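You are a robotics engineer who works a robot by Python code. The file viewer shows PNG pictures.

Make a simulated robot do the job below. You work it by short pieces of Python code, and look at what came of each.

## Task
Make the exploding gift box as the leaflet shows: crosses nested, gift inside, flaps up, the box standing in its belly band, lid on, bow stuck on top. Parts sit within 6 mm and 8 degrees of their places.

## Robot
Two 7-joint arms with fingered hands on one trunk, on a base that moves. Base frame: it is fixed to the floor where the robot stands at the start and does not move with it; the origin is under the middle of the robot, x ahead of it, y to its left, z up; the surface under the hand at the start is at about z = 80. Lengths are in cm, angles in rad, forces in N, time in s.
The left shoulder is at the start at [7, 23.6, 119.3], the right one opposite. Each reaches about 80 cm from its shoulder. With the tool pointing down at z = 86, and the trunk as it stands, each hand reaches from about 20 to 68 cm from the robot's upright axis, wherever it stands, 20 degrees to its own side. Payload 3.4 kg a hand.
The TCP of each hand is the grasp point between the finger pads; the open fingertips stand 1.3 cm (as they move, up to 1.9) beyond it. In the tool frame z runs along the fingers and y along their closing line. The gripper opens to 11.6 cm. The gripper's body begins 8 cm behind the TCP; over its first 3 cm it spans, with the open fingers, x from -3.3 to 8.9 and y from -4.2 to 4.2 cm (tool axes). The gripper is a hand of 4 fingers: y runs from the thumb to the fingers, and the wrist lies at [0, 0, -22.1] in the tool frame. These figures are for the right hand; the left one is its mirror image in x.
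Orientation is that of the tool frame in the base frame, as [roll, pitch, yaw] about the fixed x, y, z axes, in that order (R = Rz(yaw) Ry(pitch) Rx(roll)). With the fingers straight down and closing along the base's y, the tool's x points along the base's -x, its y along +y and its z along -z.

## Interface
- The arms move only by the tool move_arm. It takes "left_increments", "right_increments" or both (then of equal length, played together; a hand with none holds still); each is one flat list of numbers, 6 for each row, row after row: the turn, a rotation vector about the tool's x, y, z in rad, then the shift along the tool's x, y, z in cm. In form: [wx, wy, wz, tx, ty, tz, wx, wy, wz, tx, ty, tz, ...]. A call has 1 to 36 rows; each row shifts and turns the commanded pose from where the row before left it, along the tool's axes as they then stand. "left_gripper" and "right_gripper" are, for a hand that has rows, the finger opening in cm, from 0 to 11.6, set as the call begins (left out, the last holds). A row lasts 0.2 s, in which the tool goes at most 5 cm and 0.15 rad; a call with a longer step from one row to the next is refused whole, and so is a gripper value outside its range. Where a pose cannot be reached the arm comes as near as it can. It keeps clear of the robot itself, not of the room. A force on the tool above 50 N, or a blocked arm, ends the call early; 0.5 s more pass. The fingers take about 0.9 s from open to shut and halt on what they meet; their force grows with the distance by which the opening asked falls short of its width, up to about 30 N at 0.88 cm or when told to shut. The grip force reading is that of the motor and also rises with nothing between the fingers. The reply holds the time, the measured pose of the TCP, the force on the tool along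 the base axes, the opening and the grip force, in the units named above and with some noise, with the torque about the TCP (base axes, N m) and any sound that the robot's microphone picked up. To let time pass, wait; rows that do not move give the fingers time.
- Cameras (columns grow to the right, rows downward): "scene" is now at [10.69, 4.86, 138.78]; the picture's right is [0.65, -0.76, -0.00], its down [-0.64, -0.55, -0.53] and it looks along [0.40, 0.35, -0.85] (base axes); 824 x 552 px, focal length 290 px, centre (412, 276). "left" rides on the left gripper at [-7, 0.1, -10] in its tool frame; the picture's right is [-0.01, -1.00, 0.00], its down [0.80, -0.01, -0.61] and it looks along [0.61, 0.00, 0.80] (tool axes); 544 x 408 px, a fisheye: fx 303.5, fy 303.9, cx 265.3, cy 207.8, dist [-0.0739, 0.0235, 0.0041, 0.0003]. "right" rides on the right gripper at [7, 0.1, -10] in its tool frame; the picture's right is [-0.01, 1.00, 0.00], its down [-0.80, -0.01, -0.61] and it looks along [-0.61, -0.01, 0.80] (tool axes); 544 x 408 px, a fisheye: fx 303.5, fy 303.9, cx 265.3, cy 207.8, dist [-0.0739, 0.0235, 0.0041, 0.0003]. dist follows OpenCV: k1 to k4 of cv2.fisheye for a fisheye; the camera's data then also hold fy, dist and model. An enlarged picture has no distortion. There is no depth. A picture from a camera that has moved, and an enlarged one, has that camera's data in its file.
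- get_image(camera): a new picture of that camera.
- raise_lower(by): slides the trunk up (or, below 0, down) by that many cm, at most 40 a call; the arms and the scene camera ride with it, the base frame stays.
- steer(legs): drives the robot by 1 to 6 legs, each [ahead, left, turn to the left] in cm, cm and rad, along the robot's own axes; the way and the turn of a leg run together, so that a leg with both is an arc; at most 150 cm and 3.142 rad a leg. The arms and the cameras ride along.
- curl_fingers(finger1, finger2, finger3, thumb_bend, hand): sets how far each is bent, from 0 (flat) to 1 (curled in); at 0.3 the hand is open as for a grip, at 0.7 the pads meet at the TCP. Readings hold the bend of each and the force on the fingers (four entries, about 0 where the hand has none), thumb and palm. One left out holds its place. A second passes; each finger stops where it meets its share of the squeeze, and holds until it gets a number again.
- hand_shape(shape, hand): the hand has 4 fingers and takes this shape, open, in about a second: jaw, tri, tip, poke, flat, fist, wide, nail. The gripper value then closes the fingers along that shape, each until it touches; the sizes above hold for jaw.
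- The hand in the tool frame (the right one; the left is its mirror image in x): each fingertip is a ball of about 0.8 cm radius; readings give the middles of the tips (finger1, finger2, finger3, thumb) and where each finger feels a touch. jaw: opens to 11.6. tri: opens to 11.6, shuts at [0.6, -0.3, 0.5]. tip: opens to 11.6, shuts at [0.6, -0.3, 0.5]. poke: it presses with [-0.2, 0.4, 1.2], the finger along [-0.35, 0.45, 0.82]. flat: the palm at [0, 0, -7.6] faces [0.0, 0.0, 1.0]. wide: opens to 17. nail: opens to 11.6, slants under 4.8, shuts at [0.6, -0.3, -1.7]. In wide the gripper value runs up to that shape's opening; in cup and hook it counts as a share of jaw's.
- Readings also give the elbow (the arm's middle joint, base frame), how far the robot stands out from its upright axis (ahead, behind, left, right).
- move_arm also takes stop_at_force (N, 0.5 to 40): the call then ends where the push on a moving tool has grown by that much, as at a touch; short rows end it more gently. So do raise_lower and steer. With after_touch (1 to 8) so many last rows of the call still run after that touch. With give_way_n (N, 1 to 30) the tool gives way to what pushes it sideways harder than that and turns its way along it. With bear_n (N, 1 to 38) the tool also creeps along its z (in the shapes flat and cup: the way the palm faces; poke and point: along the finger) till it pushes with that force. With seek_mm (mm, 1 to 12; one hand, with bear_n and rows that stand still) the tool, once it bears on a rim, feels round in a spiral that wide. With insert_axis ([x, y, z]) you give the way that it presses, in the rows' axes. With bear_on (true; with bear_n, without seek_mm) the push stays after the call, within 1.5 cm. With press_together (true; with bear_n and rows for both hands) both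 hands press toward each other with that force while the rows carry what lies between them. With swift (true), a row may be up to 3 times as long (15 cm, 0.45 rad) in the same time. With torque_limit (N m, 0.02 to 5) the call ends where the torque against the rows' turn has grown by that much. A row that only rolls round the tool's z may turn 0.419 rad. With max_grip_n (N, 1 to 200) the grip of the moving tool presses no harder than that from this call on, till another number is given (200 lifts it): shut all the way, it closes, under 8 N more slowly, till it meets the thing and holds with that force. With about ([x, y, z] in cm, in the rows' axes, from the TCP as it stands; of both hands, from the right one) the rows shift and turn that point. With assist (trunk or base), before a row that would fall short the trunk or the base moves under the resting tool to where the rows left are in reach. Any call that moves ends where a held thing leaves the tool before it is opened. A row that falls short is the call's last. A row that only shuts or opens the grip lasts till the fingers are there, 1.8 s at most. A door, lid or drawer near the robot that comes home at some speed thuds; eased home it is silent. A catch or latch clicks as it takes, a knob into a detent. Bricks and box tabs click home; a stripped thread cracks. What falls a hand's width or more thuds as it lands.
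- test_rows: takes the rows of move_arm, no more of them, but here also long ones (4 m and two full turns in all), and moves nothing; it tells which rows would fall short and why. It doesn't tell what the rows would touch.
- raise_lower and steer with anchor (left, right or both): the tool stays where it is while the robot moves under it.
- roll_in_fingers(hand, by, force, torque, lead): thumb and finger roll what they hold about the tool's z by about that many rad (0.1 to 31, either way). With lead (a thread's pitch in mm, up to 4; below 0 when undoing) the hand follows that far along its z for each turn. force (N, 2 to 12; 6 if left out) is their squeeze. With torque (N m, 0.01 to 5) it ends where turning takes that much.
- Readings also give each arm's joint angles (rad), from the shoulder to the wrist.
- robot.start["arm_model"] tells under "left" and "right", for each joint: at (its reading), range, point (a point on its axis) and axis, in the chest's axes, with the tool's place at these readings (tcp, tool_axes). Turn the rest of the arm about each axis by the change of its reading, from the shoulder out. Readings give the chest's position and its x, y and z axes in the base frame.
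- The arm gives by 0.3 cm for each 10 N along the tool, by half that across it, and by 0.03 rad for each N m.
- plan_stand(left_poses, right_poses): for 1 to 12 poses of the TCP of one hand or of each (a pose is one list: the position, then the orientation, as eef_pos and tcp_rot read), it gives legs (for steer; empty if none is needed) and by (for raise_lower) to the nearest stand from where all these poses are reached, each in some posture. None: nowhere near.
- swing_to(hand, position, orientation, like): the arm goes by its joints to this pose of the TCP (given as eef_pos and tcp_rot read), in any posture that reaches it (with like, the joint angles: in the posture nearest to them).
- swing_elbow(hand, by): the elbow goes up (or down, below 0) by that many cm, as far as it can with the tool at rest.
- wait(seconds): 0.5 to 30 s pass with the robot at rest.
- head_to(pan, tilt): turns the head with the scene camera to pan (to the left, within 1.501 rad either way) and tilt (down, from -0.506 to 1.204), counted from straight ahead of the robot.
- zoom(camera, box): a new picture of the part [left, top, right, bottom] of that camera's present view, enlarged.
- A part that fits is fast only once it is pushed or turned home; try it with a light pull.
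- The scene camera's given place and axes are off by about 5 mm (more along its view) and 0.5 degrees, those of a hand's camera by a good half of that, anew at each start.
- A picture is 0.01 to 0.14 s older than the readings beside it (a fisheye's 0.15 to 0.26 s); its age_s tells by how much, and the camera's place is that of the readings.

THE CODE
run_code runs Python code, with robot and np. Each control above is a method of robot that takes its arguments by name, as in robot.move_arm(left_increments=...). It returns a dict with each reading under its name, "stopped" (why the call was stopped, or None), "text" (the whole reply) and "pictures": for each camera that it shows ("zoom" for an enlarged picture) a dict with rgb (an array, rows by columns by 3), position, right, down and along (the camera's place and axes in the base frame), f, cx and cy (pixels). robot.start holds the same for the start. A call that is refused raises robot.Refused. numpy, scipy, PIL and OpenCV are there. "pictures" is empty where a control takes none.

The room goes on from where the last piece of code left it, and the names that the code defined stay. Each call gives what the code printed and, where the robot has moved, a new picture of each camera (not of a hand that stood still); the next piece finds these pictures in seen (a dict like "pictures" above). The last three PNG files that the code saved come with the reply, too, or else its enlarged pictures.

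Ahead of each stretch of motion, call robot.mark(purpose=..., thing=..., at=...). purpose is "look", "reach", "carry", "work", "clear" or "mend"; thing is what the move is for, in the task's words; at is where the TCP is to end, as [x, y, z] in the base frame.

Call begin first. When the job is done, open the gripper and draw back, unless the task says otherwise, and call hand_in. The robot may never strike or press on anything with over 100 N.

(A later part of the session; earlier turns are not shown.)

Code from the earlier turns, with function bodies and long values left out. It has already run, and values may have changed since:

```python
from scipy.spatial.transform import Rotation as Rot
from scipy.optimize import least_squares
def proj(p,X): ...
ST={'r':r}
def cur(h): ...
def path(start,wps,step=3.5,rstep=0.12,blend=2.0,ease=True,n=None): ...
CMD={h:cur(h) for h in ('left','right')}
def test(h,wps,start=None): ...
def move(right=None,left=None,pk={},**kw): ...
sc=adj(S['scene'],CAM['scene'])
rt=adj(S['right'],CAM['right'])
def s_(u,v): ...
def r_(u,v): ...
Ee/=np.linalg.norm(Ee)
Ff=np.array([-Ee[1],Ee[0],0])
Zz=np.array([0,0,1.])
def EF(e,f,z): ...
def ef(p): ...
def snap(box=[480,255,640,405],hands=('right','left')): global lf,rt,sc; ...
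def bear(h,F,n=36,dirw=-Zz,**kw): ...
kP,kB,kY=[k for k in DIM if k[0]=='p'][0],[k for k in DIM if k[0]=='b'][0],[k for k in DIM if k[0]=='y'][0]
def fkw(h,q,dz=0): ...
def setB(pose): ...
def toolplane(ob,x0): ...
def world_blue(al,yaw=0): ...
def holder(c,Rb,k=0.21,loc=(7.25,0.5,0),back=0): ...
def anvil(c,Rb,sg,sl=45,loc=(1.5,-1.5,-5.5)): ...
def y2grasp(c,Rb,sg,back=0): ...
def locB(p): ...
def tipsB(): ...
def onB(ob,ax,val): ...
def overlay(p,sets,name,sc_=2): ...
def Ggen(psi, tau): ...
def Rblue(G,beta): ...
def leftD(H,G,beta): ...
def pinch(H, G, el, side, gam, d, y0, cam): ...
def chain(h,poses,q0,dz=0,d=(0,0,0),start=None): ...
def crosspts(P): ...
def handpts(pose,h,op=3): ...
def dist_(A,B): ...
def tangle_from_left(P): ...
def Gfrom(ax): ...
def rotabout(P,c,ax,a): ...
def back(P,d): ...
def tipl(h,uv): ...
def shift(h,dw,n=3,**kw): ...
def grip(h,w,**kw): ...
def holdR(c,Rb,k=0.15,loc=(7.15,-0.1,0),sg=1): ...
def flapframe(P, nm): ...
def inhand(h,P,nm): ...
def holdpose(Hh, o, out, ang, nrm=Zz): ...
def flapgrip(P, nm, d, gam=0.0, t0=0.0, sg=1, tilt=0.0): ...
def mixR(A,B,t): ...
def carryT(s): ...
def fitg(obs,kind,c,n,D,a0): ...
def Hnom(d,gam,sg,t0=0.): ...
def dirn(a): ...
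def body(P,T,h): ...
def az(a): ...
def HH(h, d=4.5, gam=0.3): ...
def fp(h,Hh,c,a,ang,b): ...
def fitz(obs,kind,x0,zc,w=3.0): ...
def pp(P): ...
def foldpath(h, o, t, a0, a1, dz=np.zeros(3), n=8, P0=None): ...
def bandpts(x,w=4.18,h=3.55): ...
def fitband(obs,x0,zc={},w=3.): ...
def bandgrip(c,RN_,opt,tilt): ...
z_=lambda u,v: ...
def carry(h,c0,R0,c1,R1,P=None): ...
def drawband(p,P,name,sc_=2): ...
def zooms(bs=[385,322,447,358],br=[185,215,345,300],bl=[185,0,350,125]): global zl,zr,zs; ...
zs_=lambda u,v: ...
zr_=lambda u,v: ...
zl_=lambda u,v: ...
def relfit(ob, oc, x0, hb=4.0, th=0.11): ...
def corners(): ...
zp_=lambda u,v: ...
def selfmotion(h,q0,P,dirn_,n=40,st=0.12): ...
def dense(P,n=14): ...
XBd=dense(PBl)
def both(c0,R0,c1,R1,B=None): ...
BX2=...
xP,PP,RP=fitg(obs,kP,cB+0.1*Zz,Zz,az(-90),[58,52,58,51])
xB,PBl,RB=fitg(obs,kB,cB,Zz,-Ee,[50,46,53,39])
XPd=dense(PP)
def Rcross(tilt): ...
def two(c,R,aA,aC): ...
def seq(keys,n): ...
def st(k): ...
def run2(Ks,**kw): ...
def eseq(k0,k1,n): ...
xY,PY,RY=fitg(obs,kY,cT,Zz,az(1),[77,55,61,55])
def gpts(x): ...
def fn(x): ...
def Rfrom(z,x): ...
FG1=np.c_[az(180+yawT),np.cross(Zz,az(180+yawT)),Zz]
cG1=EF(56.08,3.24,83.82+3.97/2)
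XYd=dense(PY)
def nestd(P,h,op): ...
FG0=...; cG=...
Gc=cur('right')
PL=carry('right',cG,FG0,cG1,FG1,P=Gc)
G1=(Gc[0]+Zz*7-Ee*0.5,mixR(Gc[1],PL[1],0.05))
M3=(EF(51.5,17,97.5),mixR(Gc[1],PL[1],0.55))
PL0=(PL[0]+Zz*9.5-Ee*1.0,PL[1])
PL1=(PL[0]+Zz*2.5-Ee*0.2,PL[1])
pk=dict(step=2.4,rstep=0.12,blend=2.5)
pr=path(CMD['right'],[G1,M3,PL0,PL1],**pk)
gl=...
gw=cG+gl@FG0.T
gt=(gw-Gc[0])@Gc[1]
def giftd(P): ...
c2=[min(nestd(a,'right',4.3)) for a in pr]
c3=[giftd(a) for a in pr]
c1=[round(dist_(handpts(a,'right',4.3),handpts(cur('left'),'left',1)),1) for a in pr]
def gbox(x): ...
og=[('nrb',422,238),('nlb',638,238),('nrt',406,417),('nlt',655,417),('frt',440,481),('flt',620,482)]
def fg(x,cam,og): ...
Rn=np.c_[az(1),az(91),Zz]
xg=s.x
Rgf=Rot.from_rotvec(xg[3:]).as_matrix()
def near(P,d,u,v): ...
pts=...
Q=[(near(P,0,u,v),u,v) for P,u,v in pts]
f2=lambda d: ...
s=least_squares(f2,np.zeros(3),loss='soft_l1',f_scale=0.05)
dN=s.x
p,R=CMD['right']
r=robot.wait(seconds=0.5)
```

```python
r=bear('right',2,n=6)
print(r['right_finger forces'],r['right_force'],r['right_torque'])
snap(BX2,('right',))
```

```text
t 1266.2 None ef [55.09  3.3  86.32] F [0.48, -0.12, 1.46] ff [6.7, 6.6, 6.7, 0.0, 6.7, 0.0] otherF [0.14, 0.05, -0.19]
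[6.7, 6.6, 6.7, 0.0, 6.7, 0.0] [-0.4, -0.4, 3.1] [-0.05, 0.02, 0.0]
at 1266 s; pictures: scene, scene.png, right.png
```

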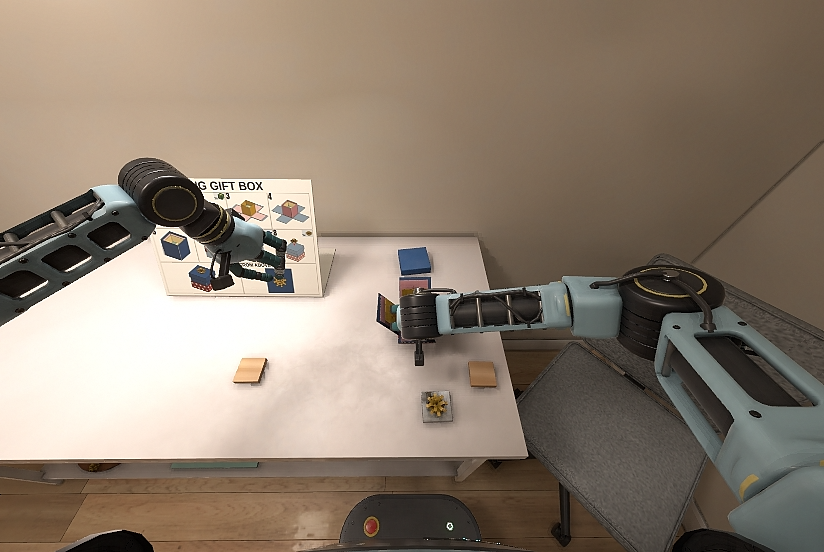

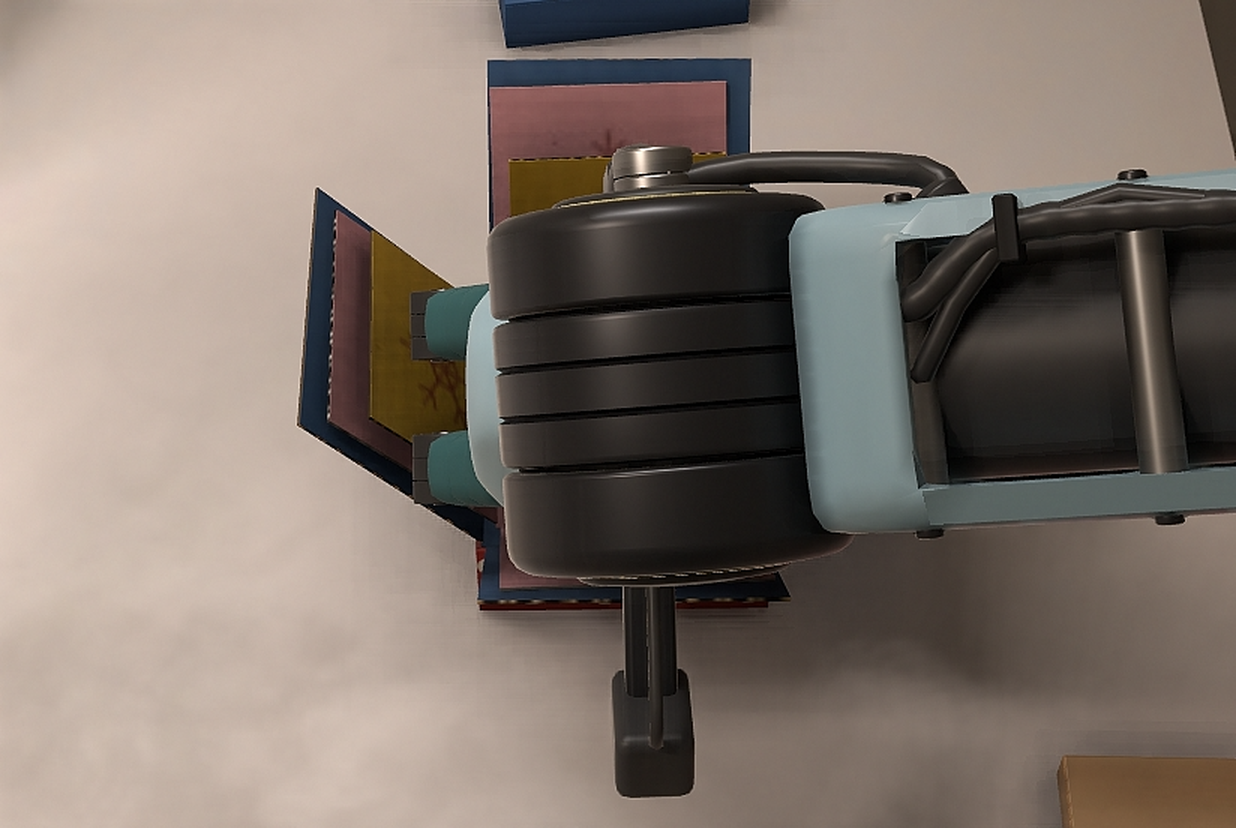

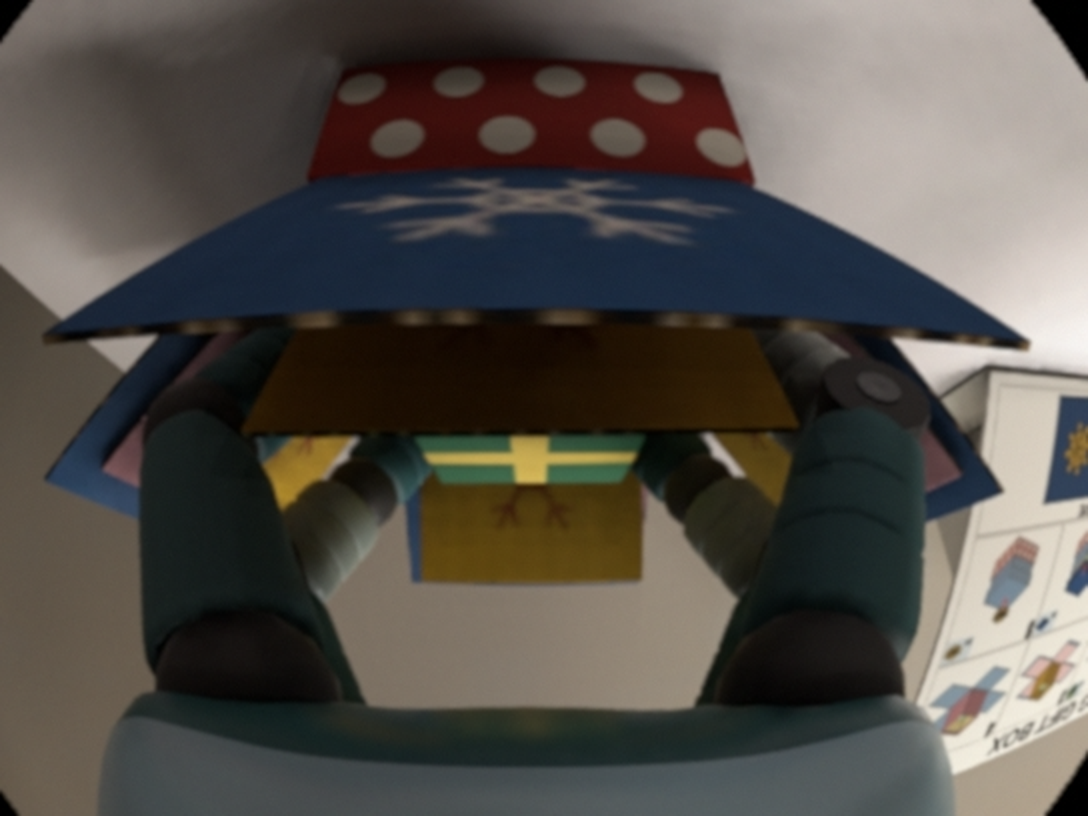

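```python
p,R=cur('right');CMD['right']=(p,R)
Rv=Rfrom(-Zz,az(181))
H0=(EF(56.02,3.22,90.6),Rv)
W=[(p+2.6*Zz-0.5*Ee,R),(p+4.6*Zz+0.1*Ee,mixR(R,Rv,0.35)),H0]
pk=dict(step=1.0,rstep=0.09,blend=0.8)
pr=path((p,R),W,**pk)
gW=(EF(55.95,3.25,85.65)+np.array([[a,b,c] for a in np.linspace(-2.18,2.18,9) for b in np.linspace(-2.18,2.18,9) for c in np.linspace(-1.98,1.98,9)])@Rn.T,np.zeros(729))
print([min(nestd(a,'right',4.9)) for a in pr]);print([round(dist_(handpts(a,'right',4.9),gW),2) for a in pr])
print(chain('right',W+[(H0[0]-5.2*Zz,Rv)],ST['r']['right_joint angles'],start=(p,R)))
robot.mark(purpose='clear',thing='gift',at=[float(v) for v in H0[0]])
r=grip('right',4.9)
r=move(right=W,pk=pk)
robot.wait(seconds=0.5)
snap(BX2,('right','left'))
```

```text
[0.1, 0.61, 1.14, 1.71, 2.27, 2.63, 2.51, 2.27, 2.06, 1.91, 1.85]
[0.15, 0.17, 0.21, 0.35, 1.0, 1.52, 1.67, 1.74, 1.82, 1.88, 1.9]
[(0.7, 0.0, [1.33, 0.34, -1.8, 1.78, 0.69, -1.3, 0.04]), (0.67, 0.0, [1.36, 0.33, -1.68, 1.66, 0.99, -1.33, -0.18]), (0.53, 0.0, [1.33, 0.18, -1.55, 1.22, 1.36, -1.47, -0.56]), (0.54, 0.0, [1.25, 0.14, -1.59, 1.13, 1.31, -1.38, -0.6])]
right w 4.75 [0.6, 0.0, 0.1, 0.0, 0.5, 0.0] F [0.0, 0.1, -0.3] None
t 1270.0 stopped None
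right pos [52.18, 20.99, 90.47] rot [3.14, -0.006, -2.795] F [0.0, 0.6, 0.7] T [-0.02, 0.02, -0.01] w 4.87 gf 0.0 ff [0.0, 0.0, 0.0, 0.1, 0.0, 0.1]
   tips [[1.88, 3.19, 0.39], [-1.81, 3.23, 0.28], [-1.86, -3.13, 0.35], [1.95, -3.18, 0.41]] q [1.347, 0.188, -1.567, 1.234, 1.379, -1.463, -0.56] elbow [42.76, -8.07, 116.65]
  + right joints allow a turn about the tool's z of : [3.665, -2.443]
at 1271 s; pictures: scene, right, scene.png, right.png, left.png
```

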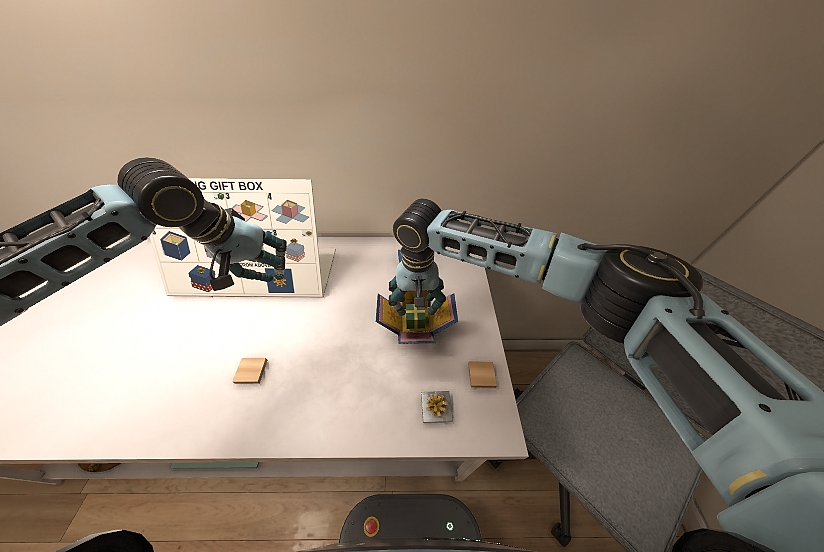

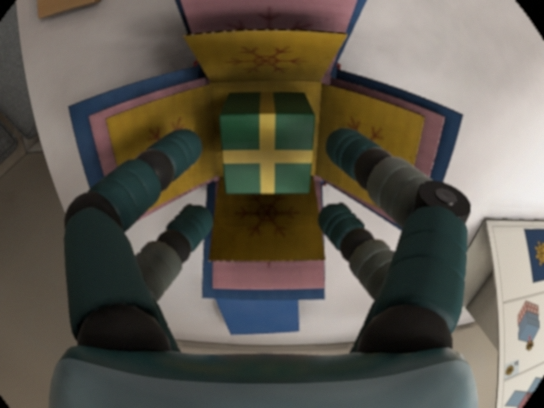

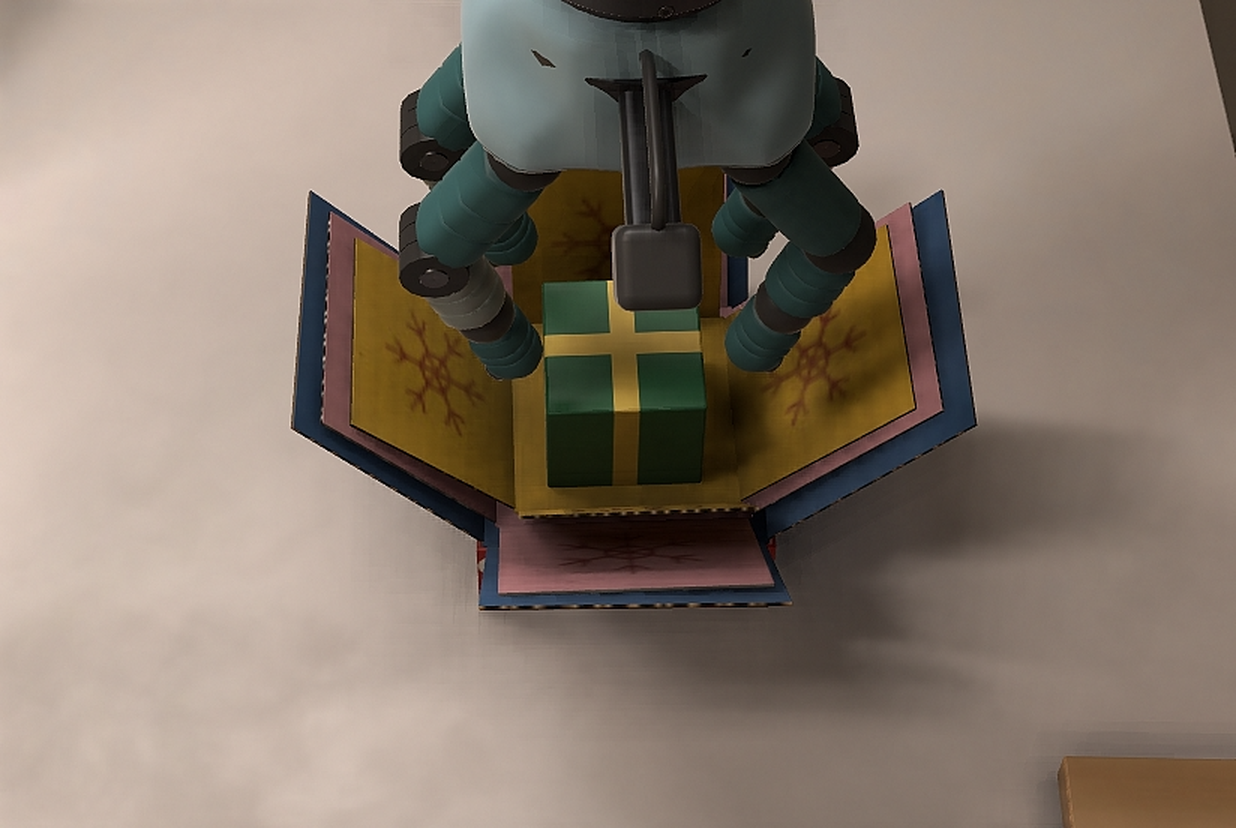

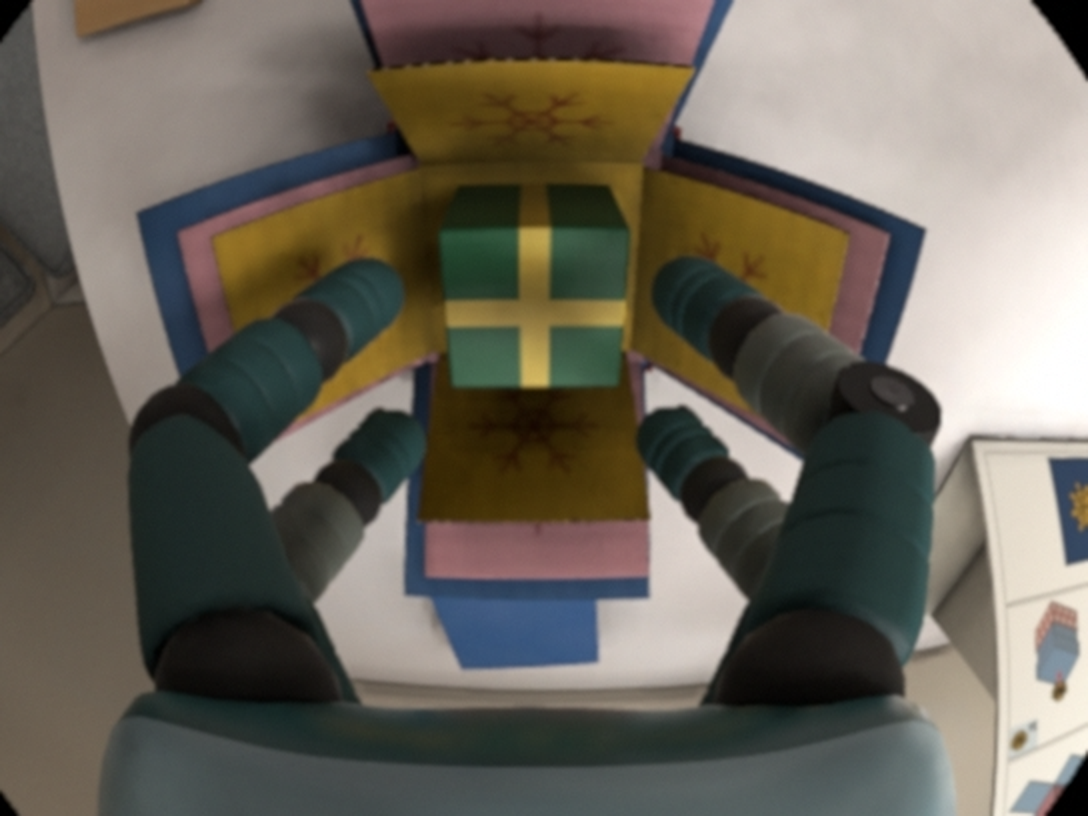

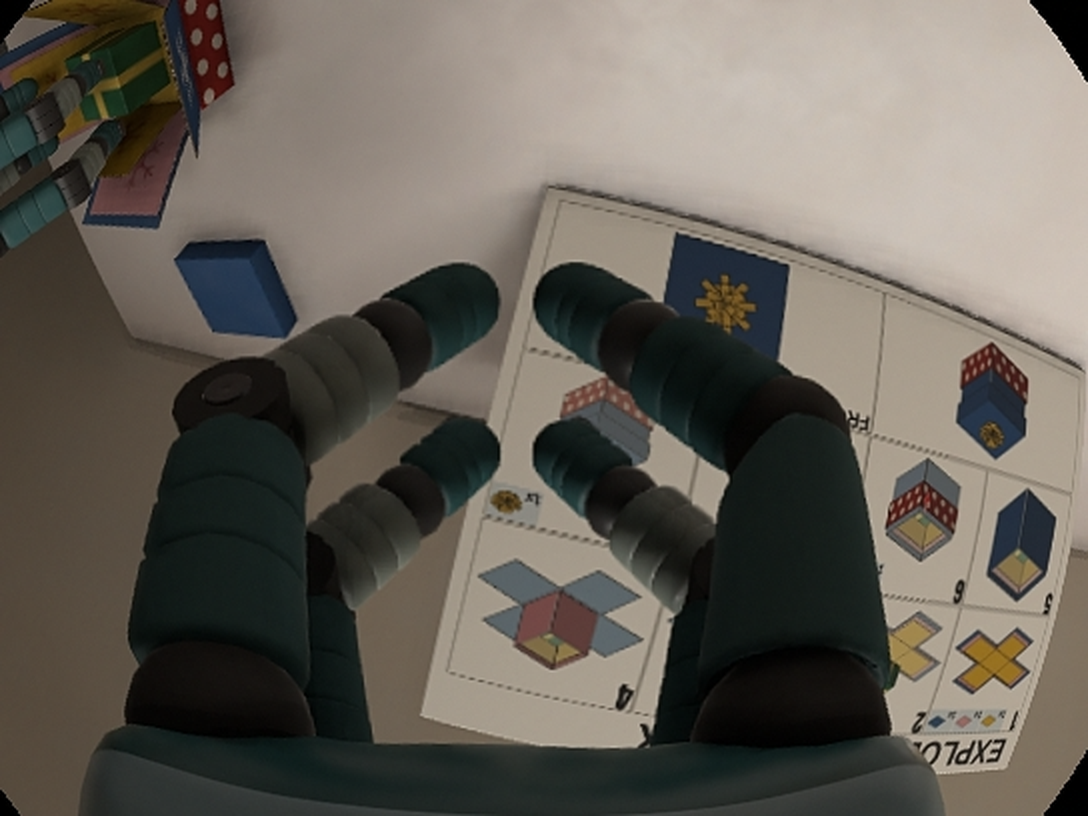

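```python
og=[('nrb',459,185),('nlb',610,186),('nrt',440,230),('nlt',629,231),('frt',453,388),('flt',619,387)]
def fs(x,og):
    P=gbox(x);return np.concatenate([(np.array(proj(sc,P[k])).ravel()-[(u+.5)/1.5-.5,(v+.5)/1.5-.5])/sc['f']*np.linalg.norm(P[k]-sc['position']) for k,u,v in og])
os_=[('flt',542,282),('nlt',546,413),('nrt',707,409),('nlb',547,488),('nrb',702,484)]
x0=np.r_[cG1,Rot.from_matrix(Rn).as_rotvec()]
for nm,f in (('hand',lambda x:fg(x,rt,og)),('both',lambda x:np.r_[fg(x,rt,og),fs(x,os_)])):
    s=least_squares(f,x0);xg=s.x;Rgf=Rot.from_rotvec(xg[3:]).as_matrix()
    print(nm,'gift',ef(xg[:3]).round(2),'x',ef(Rgf[:,0]).round(3),'n',ef(Rgf[:,2]).round(3),np.abs(s.fun).max().round(2))
    p,R=cur('right');print(' top in tool',(R.T@(xg[:3]+1.985*Rgf[:,2]-p)).round(2))
obs={'DtA':[r_(651,519)],'DtC':[r_(418,520)],'AtB':[s_(350,425),r_(850,233)],'AtD':[s_(356,238)],'CtB':[s_(915,409),r_(213,236)],'CtD':[s_(888,225)],'BtA':[s_(514,516),r_(694,68)],'BtC':[s_(758,509),r_(368,70)],'BhA':[r_(643,163)],'BhC':[r_(419,165)]}
xY,PY,RY=fitg(obs,kY,xY[:3],Zz,az(1),[77,52,61,52])
print(ef(cur('right')[0]),ef(CMD['right'][0]))
```

```text
hand gift [56.07  3.4  85.63] x [ 1.    0.02 -0.  ] n [ 0.   -0.01  1.  ] 0.03
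 top in tool [0.06 0.21 2.85]
both gift [56.05  3.34 85.68] x [1.   0.02 0.  ] n [-0. -0.  1.] 0.11
 top in tool [0.09 0.15 2.81]
[0.01 0.03 0.04 0.06 0.06 0.02 0.09 0.06 0.03 0.02 0.07 0.05 0.12 0.1 ]
yellow c [56.34  3.32 83.71] n [-0.  0.  1.] D [1.   0.02 0.  ] ang DABC [78. 49. 59. 44.]
   {'DhC': [59.6, 0.3, 83.7], 'DhA': [59.5, 6.5, 83.7], 'BhC': [53.2, 0.2, 83.7], 'BhA': [53.1, 6.3, 83.7], 'DtC': [60.9, 0.3, 90.0], 'DtA': [60.8, 6.5, 90.0], 'CtD': [59.6, -4.4, 88.2], 'CtB': [53.4, -4.5, 88.2]}
[56.15  3.18 90.47] [56.02  3.22 90.6 ]
at 1271 s; pictures: none, as the robot has not moved
```

```python
p,R=CMD['right']
d=EF(56.06,3.35,0)-np.r_[cur('right')[0][:2],0]
robot.mark(purpose='work',thing='gift and crosses into the belly band',at=[float(v) for v in EF(56.06,3.35,85.6)])
r=move(right=[(p+d-1.0*Zz,R)],pk=dict(step=0.25,ease=False,n=5),right_gripper=0,max_grip_n=14)
print(ef(cur('right')[0]))
p,R=CMD['right']
r=move(right=[(p-1.8*Zz,R)],pk=dict(step=0.12,ease=False),stop_at_force=12)
r=robot.wait(seconds=0.5);ST['r']=r;print(r['right_mean force'],ef(cur('right')[0]).round(2),r['right_fingertips'],r['right_finger forces'],r['right_torque'])
snap(BX2,('right','left'))
```

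```text
t 1272.1 stopped None
right pos [52.15, 21.2, 89.52] rot [3.14, -0.005, -2.795] F [-0.2, -0.3, 0.9] T [-0.01, -0.03, -0.04] w 1.12 gf 0.0 ff [0.0, 0.0, 0.0, 0.1, 0.1, 0.1]
   tips [[1.91, 1.53, 0.39], [-1.94, 1.39, 0.39], [-1.81, -1.81, 0.4], [1.89, -1.1, 0.5]] q [1.332, 0.18, -1.574, 1.218, 1.365, -1.447, -0.564] elbow [42.63, -7.82, 116.19]
  + right joints allow a turn about the tool's z of : [3.665, -2.443]
[56.19  3.39 89.52]
t 1275.4 stopped stopped in row 13 (right hand): the force on the tool changed by as much as was asked; the commanded pose now lies on the row's line, as far along as the tool got
right pos [52.0, 21.06, 88.73] rot [3.14, -0.006, -2.795] F [-0.3, 0.5, 2.5] T [0.01, 0.03, -0.01] w 0.03 gf 14.0 ff [0.1, 0.1, 0.0, 0.0, 0.0, 0.0]
   tips [[1.93, 0.65, 0.53], [-1.89, 0.28, 0.42], [-1.99, -0.64, 0.45], [1.87, -0.42, 0.38]] q [1.34, 0.173, -1.609, 1.206, 1.388, -1.419, -0.564] elbow [42.75, -7.56, 116.09]
  + right joints allow a turn about the tool's z of : [3.665, -2.443]
  + stopped in row 13 (right hand) : the force on the tool changed by as much as was asked; the commanded pose now lies on the row's line, as far along as the tool got
[-0.12, -0.22, 2.33] [56.02  3.32 88.73] [[1.93, 0.65, 0.53], [-1.89, 0.28, 0.42], [-1.99, -0.64, 0.45], [1.87, -0.42, 0.38]] [0.0, 0.1, 0.0, 0.0, 0.0, 0.0] [-0.03, 0.01, 0.03]
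at 1276 s; pictures: scene, right, scene.png, right.png, left.png
```

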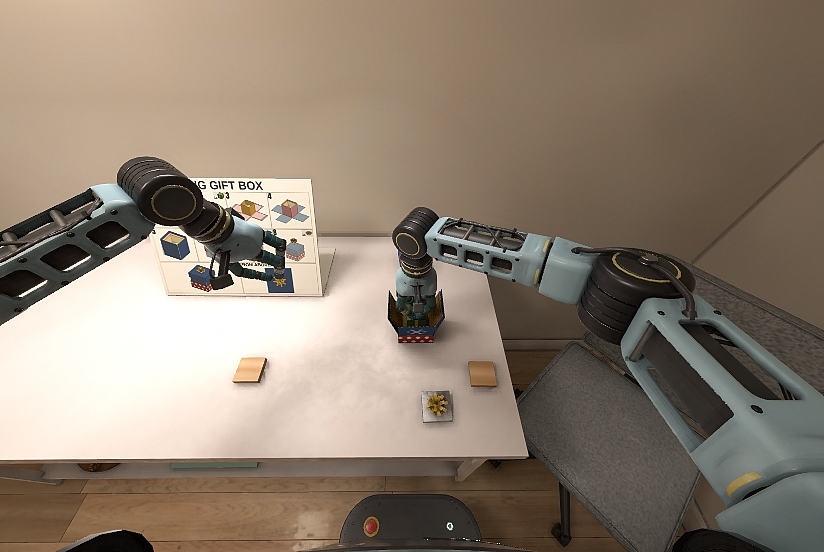

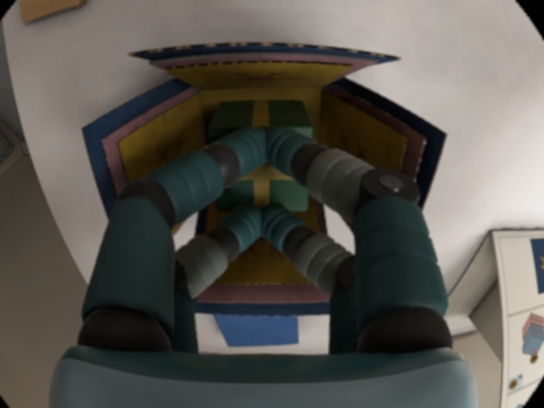

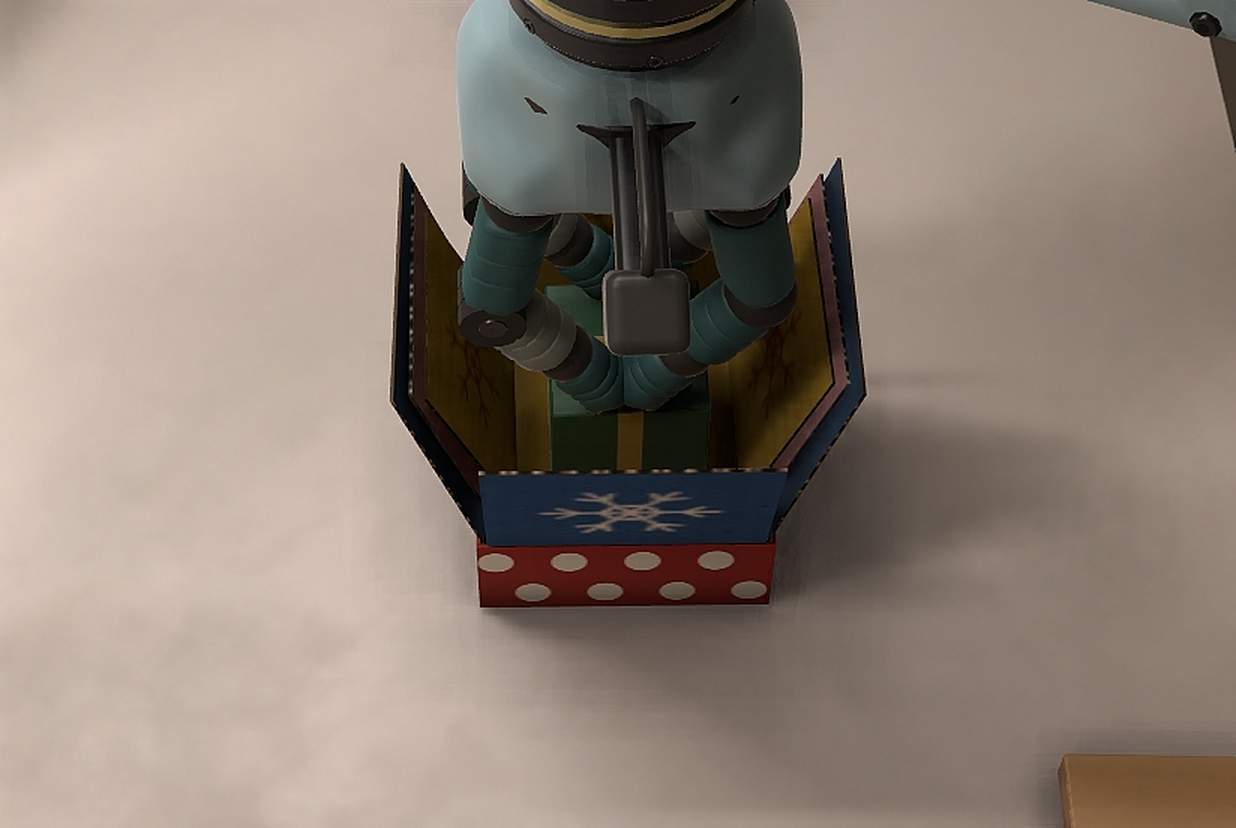

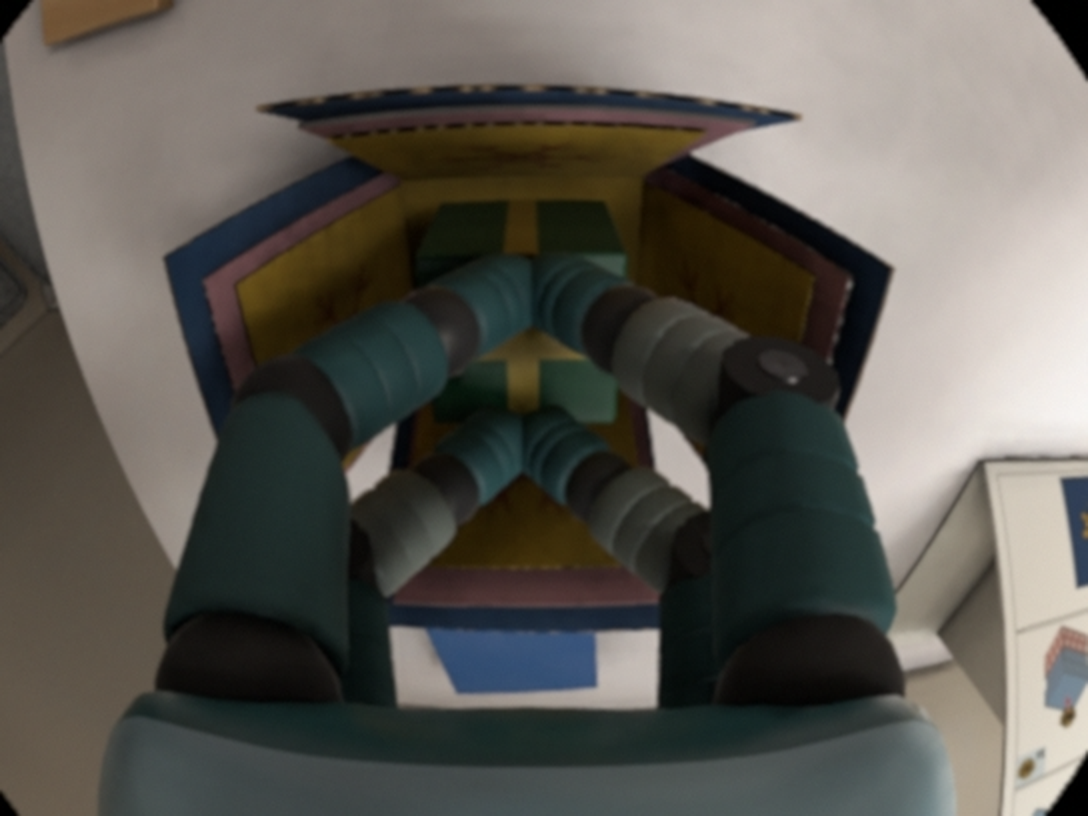

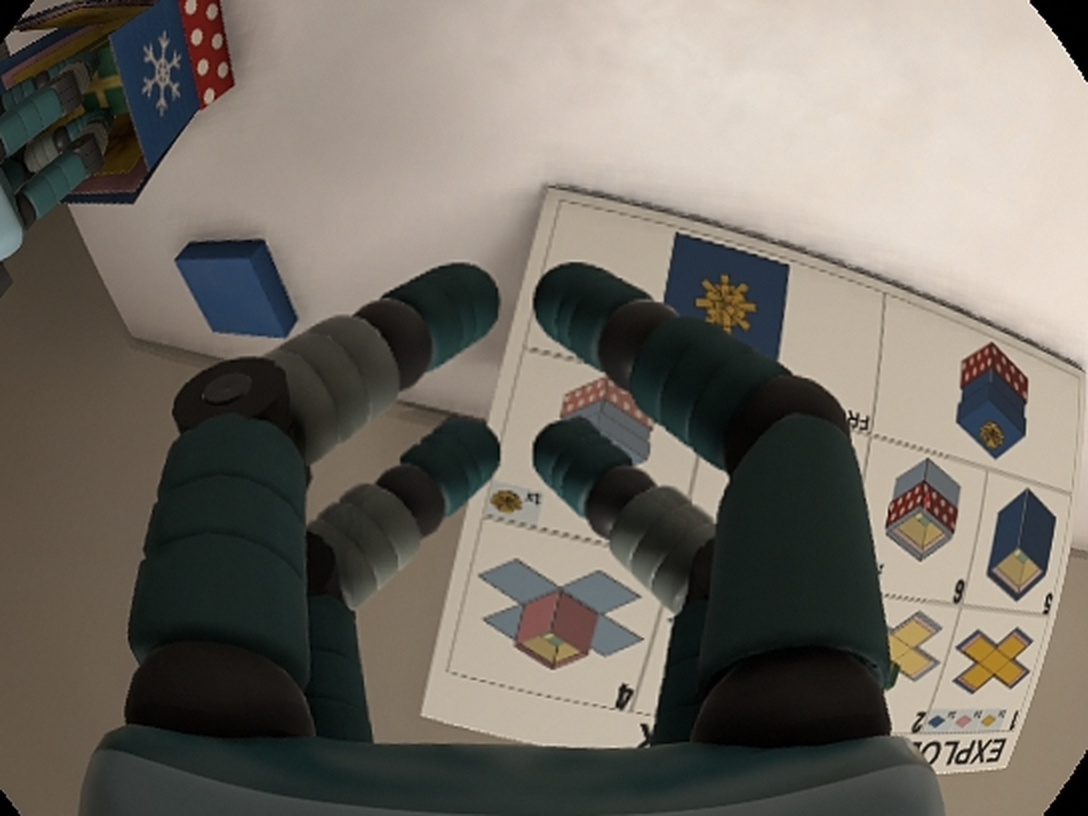

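```python
p,R=CMD['right']
r=move(right=[(p-1.9*Zz,R)],pk=dict(step=0.12,ease=False),stop_at_force=20)
r=robot.wait(seconds=0.5);ST['r']=r;print(r['right_mean force'],ef(cur('right')[0]).round(2),r['right_fingertips'],r['right_finger forces'],r['right_torque'])
snap(BX2,('right','left'))
```

```text
t 1279.5 stopped None
right pos [52.15, 21.17, 86.73] rot [3.14, -0.006, -2.795] F [-1.1, -0.1, 0.0] T [-0.01, -0.01, 0.0] w 0.03 gf 13.7 ff [0.0, 0.1, 0.0, 0.1, 0.1, 0.1]
   tips [[1.93, 0.65, 0.53], [-1.89, 0.28, 0.42], [-1.99, -0.64, 0.45], [1.87, -0.42, 0.38]] q [1.306, 0.157, -1.621, 1.169, 1.365, -1.386, -0.578] elbow [42.26, -7.27, 115.25]
  + right joints allow a turn about the tool's z of : [3.665, -2.443]
[0.02, 0.28, 0.72] [56.19  3.37 86.72] [[1.93, 0.65, 0.53], [-1.89, 0.28, 0.42], [-1.99, -0.64, 0.45], [1.87, -0.42, 0.38]] [0.0, 0.0, 0.0, 0.0, 0.0, 0.0] [0.0, -0.01, 0.0]
at 1280 s; pictures: scene, right, scene.png, right.png, left.png
```

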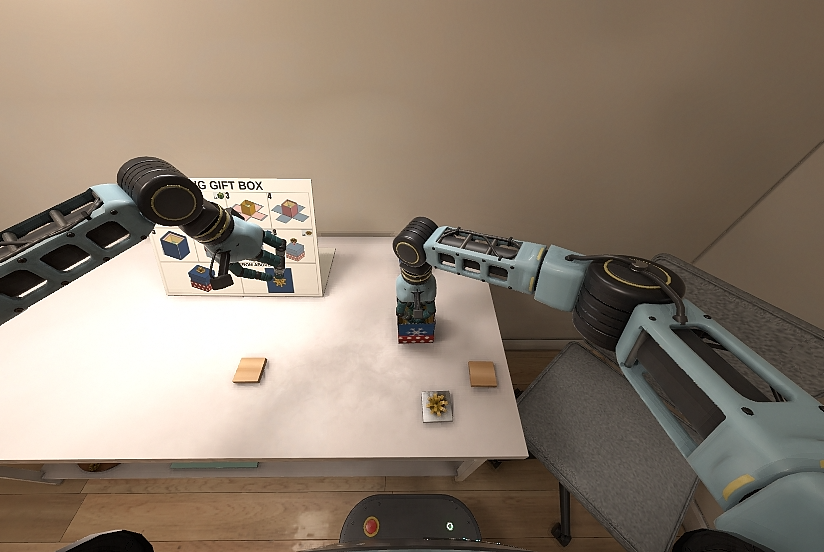

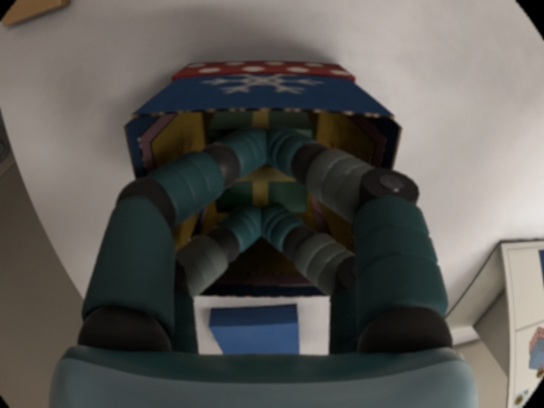

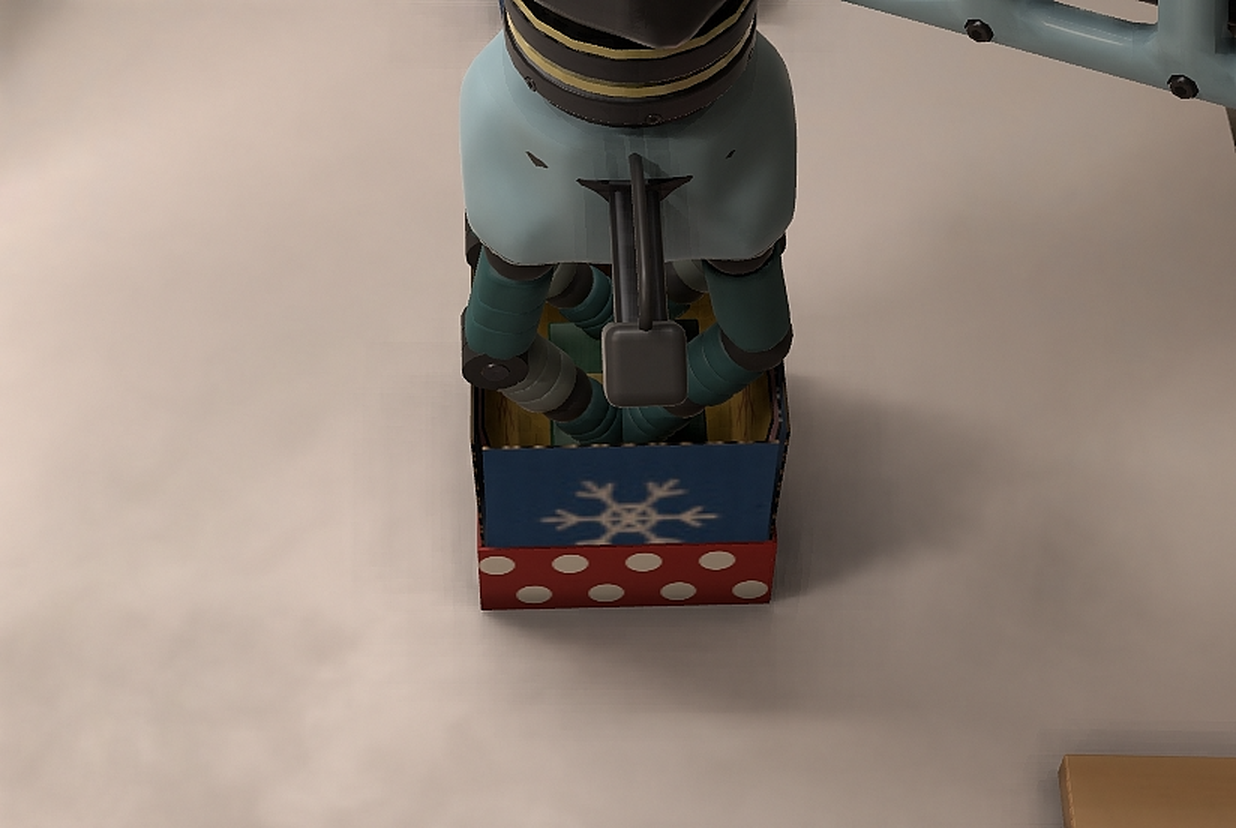

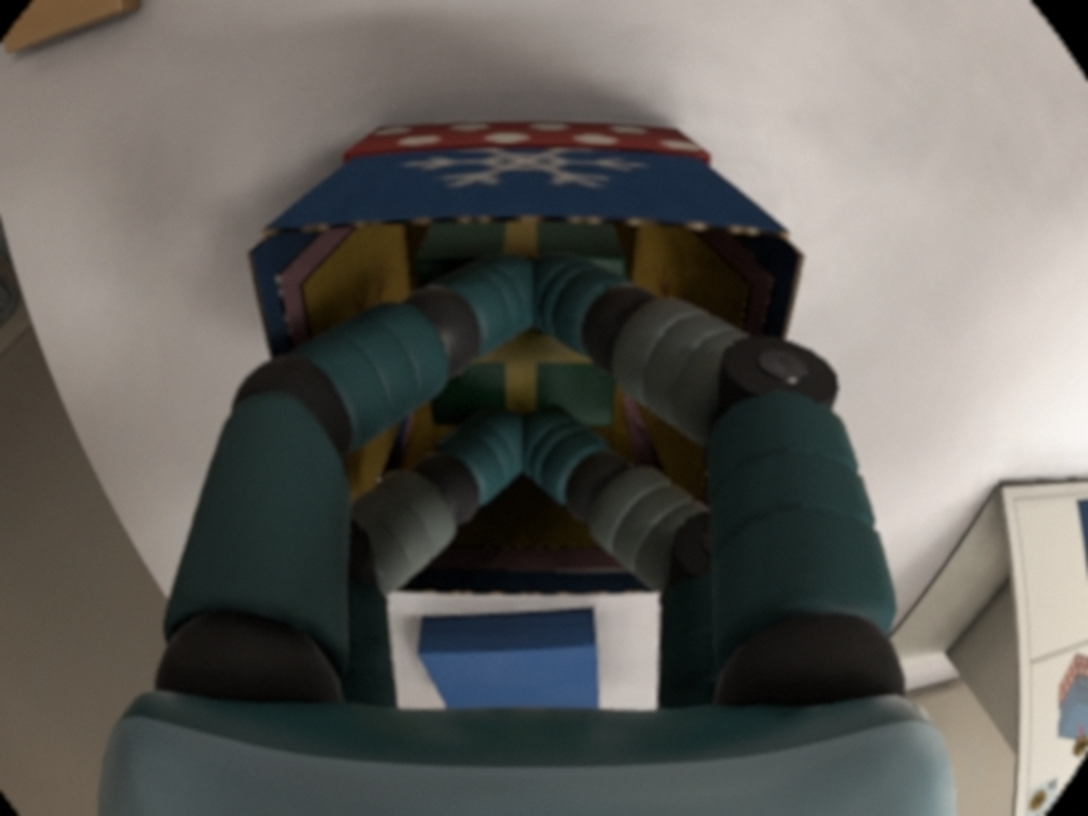

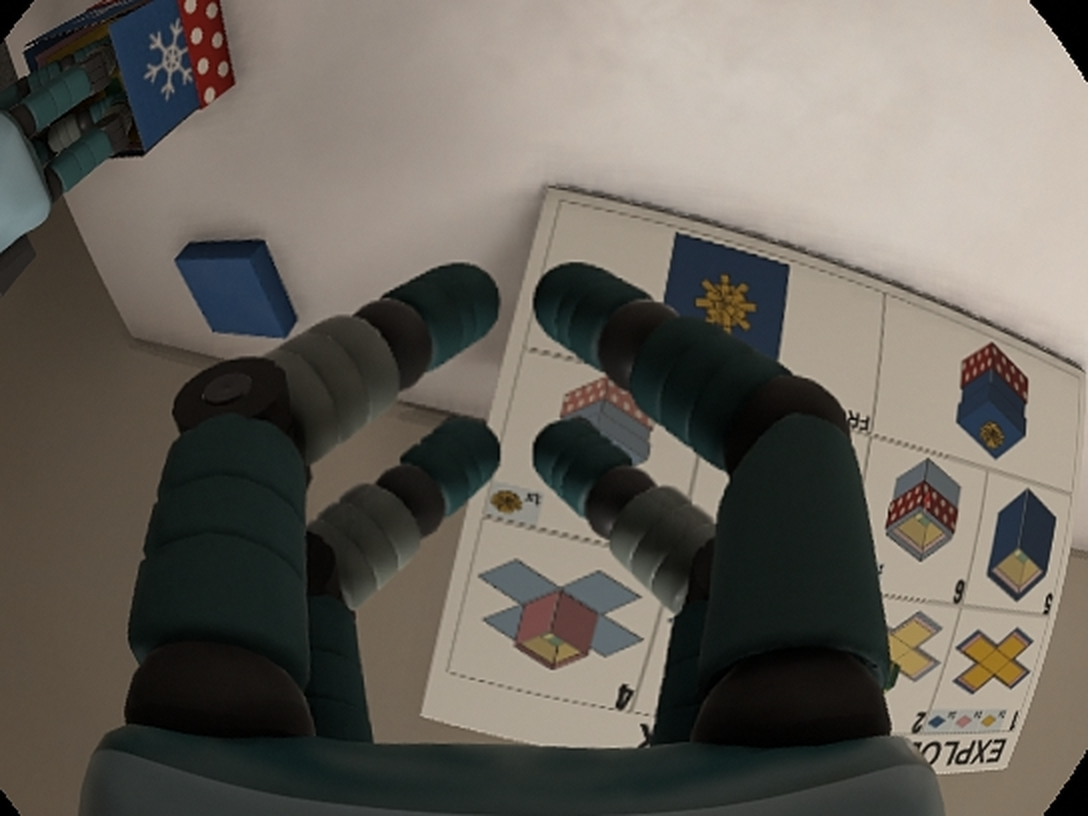

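```python
p,R=CMD['right']
r=move(right=[(p-1.7*Zz,R)],pk=dict(step=0.14,ease=False),stop_at_force=9)
r=robot.wait(seconds=0.5);ST['r']=r;print(r['right_mean force'],ef(cur('right')[0]).round(2),r['right_fingertips'],r['right_finger forces'],r['right_torque'])
snap(BX2,('right','left'))
```

```text
t 1283.3 stopped stopped in row 13 (right hand): the force on the tool changed by as much as was asked; the commanded pose now lies on the row's line, as far along as the tool got
right pos [52.08, 21.24, 85.74] rot [3.14, -0.006, -2.795] F [-0.2, 0.5, 2.4] T [-0.03, 0.03, 0.0] w 0.03 gf 14.0 ff [0.0, 0.1, 0.0, 0.0, 0.0, 0.1]
   tips [[1.91, 0.51, 0.52], [-1.89, 0.28, 0.42], [-1.99, -0.64, 0.45], [1.87, -0.42, 0.38]] q [1.285, 0.148, -1.625, 1.145, 1.353, -1.37, -0.59] elbow [42.06, -7.21, 114.59]
  + right joints allow a turn about the tool's z of : [3.665, -2.269]
  + stopped in row 13 (right hand) : the force on the tool changed by as much as was asked; the commanded pose now lies on the row's line, as far along as the tool got
[0.06, 0.15, 2.54] [56.13  3.45 85.74] [[1.91, 0.51, 0.52], [-1.89, 0.28, 0.42], [-1.99, -0.64, 0.45], [1.87, -0.42, 0.38]] [0.0, 0.0, 0.1, 0.1, 0.0, 0.0] [0.02, 0.04, -0.01]
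at 1284 s; pictures: scene, right, scene.png, right.png, left.png
```

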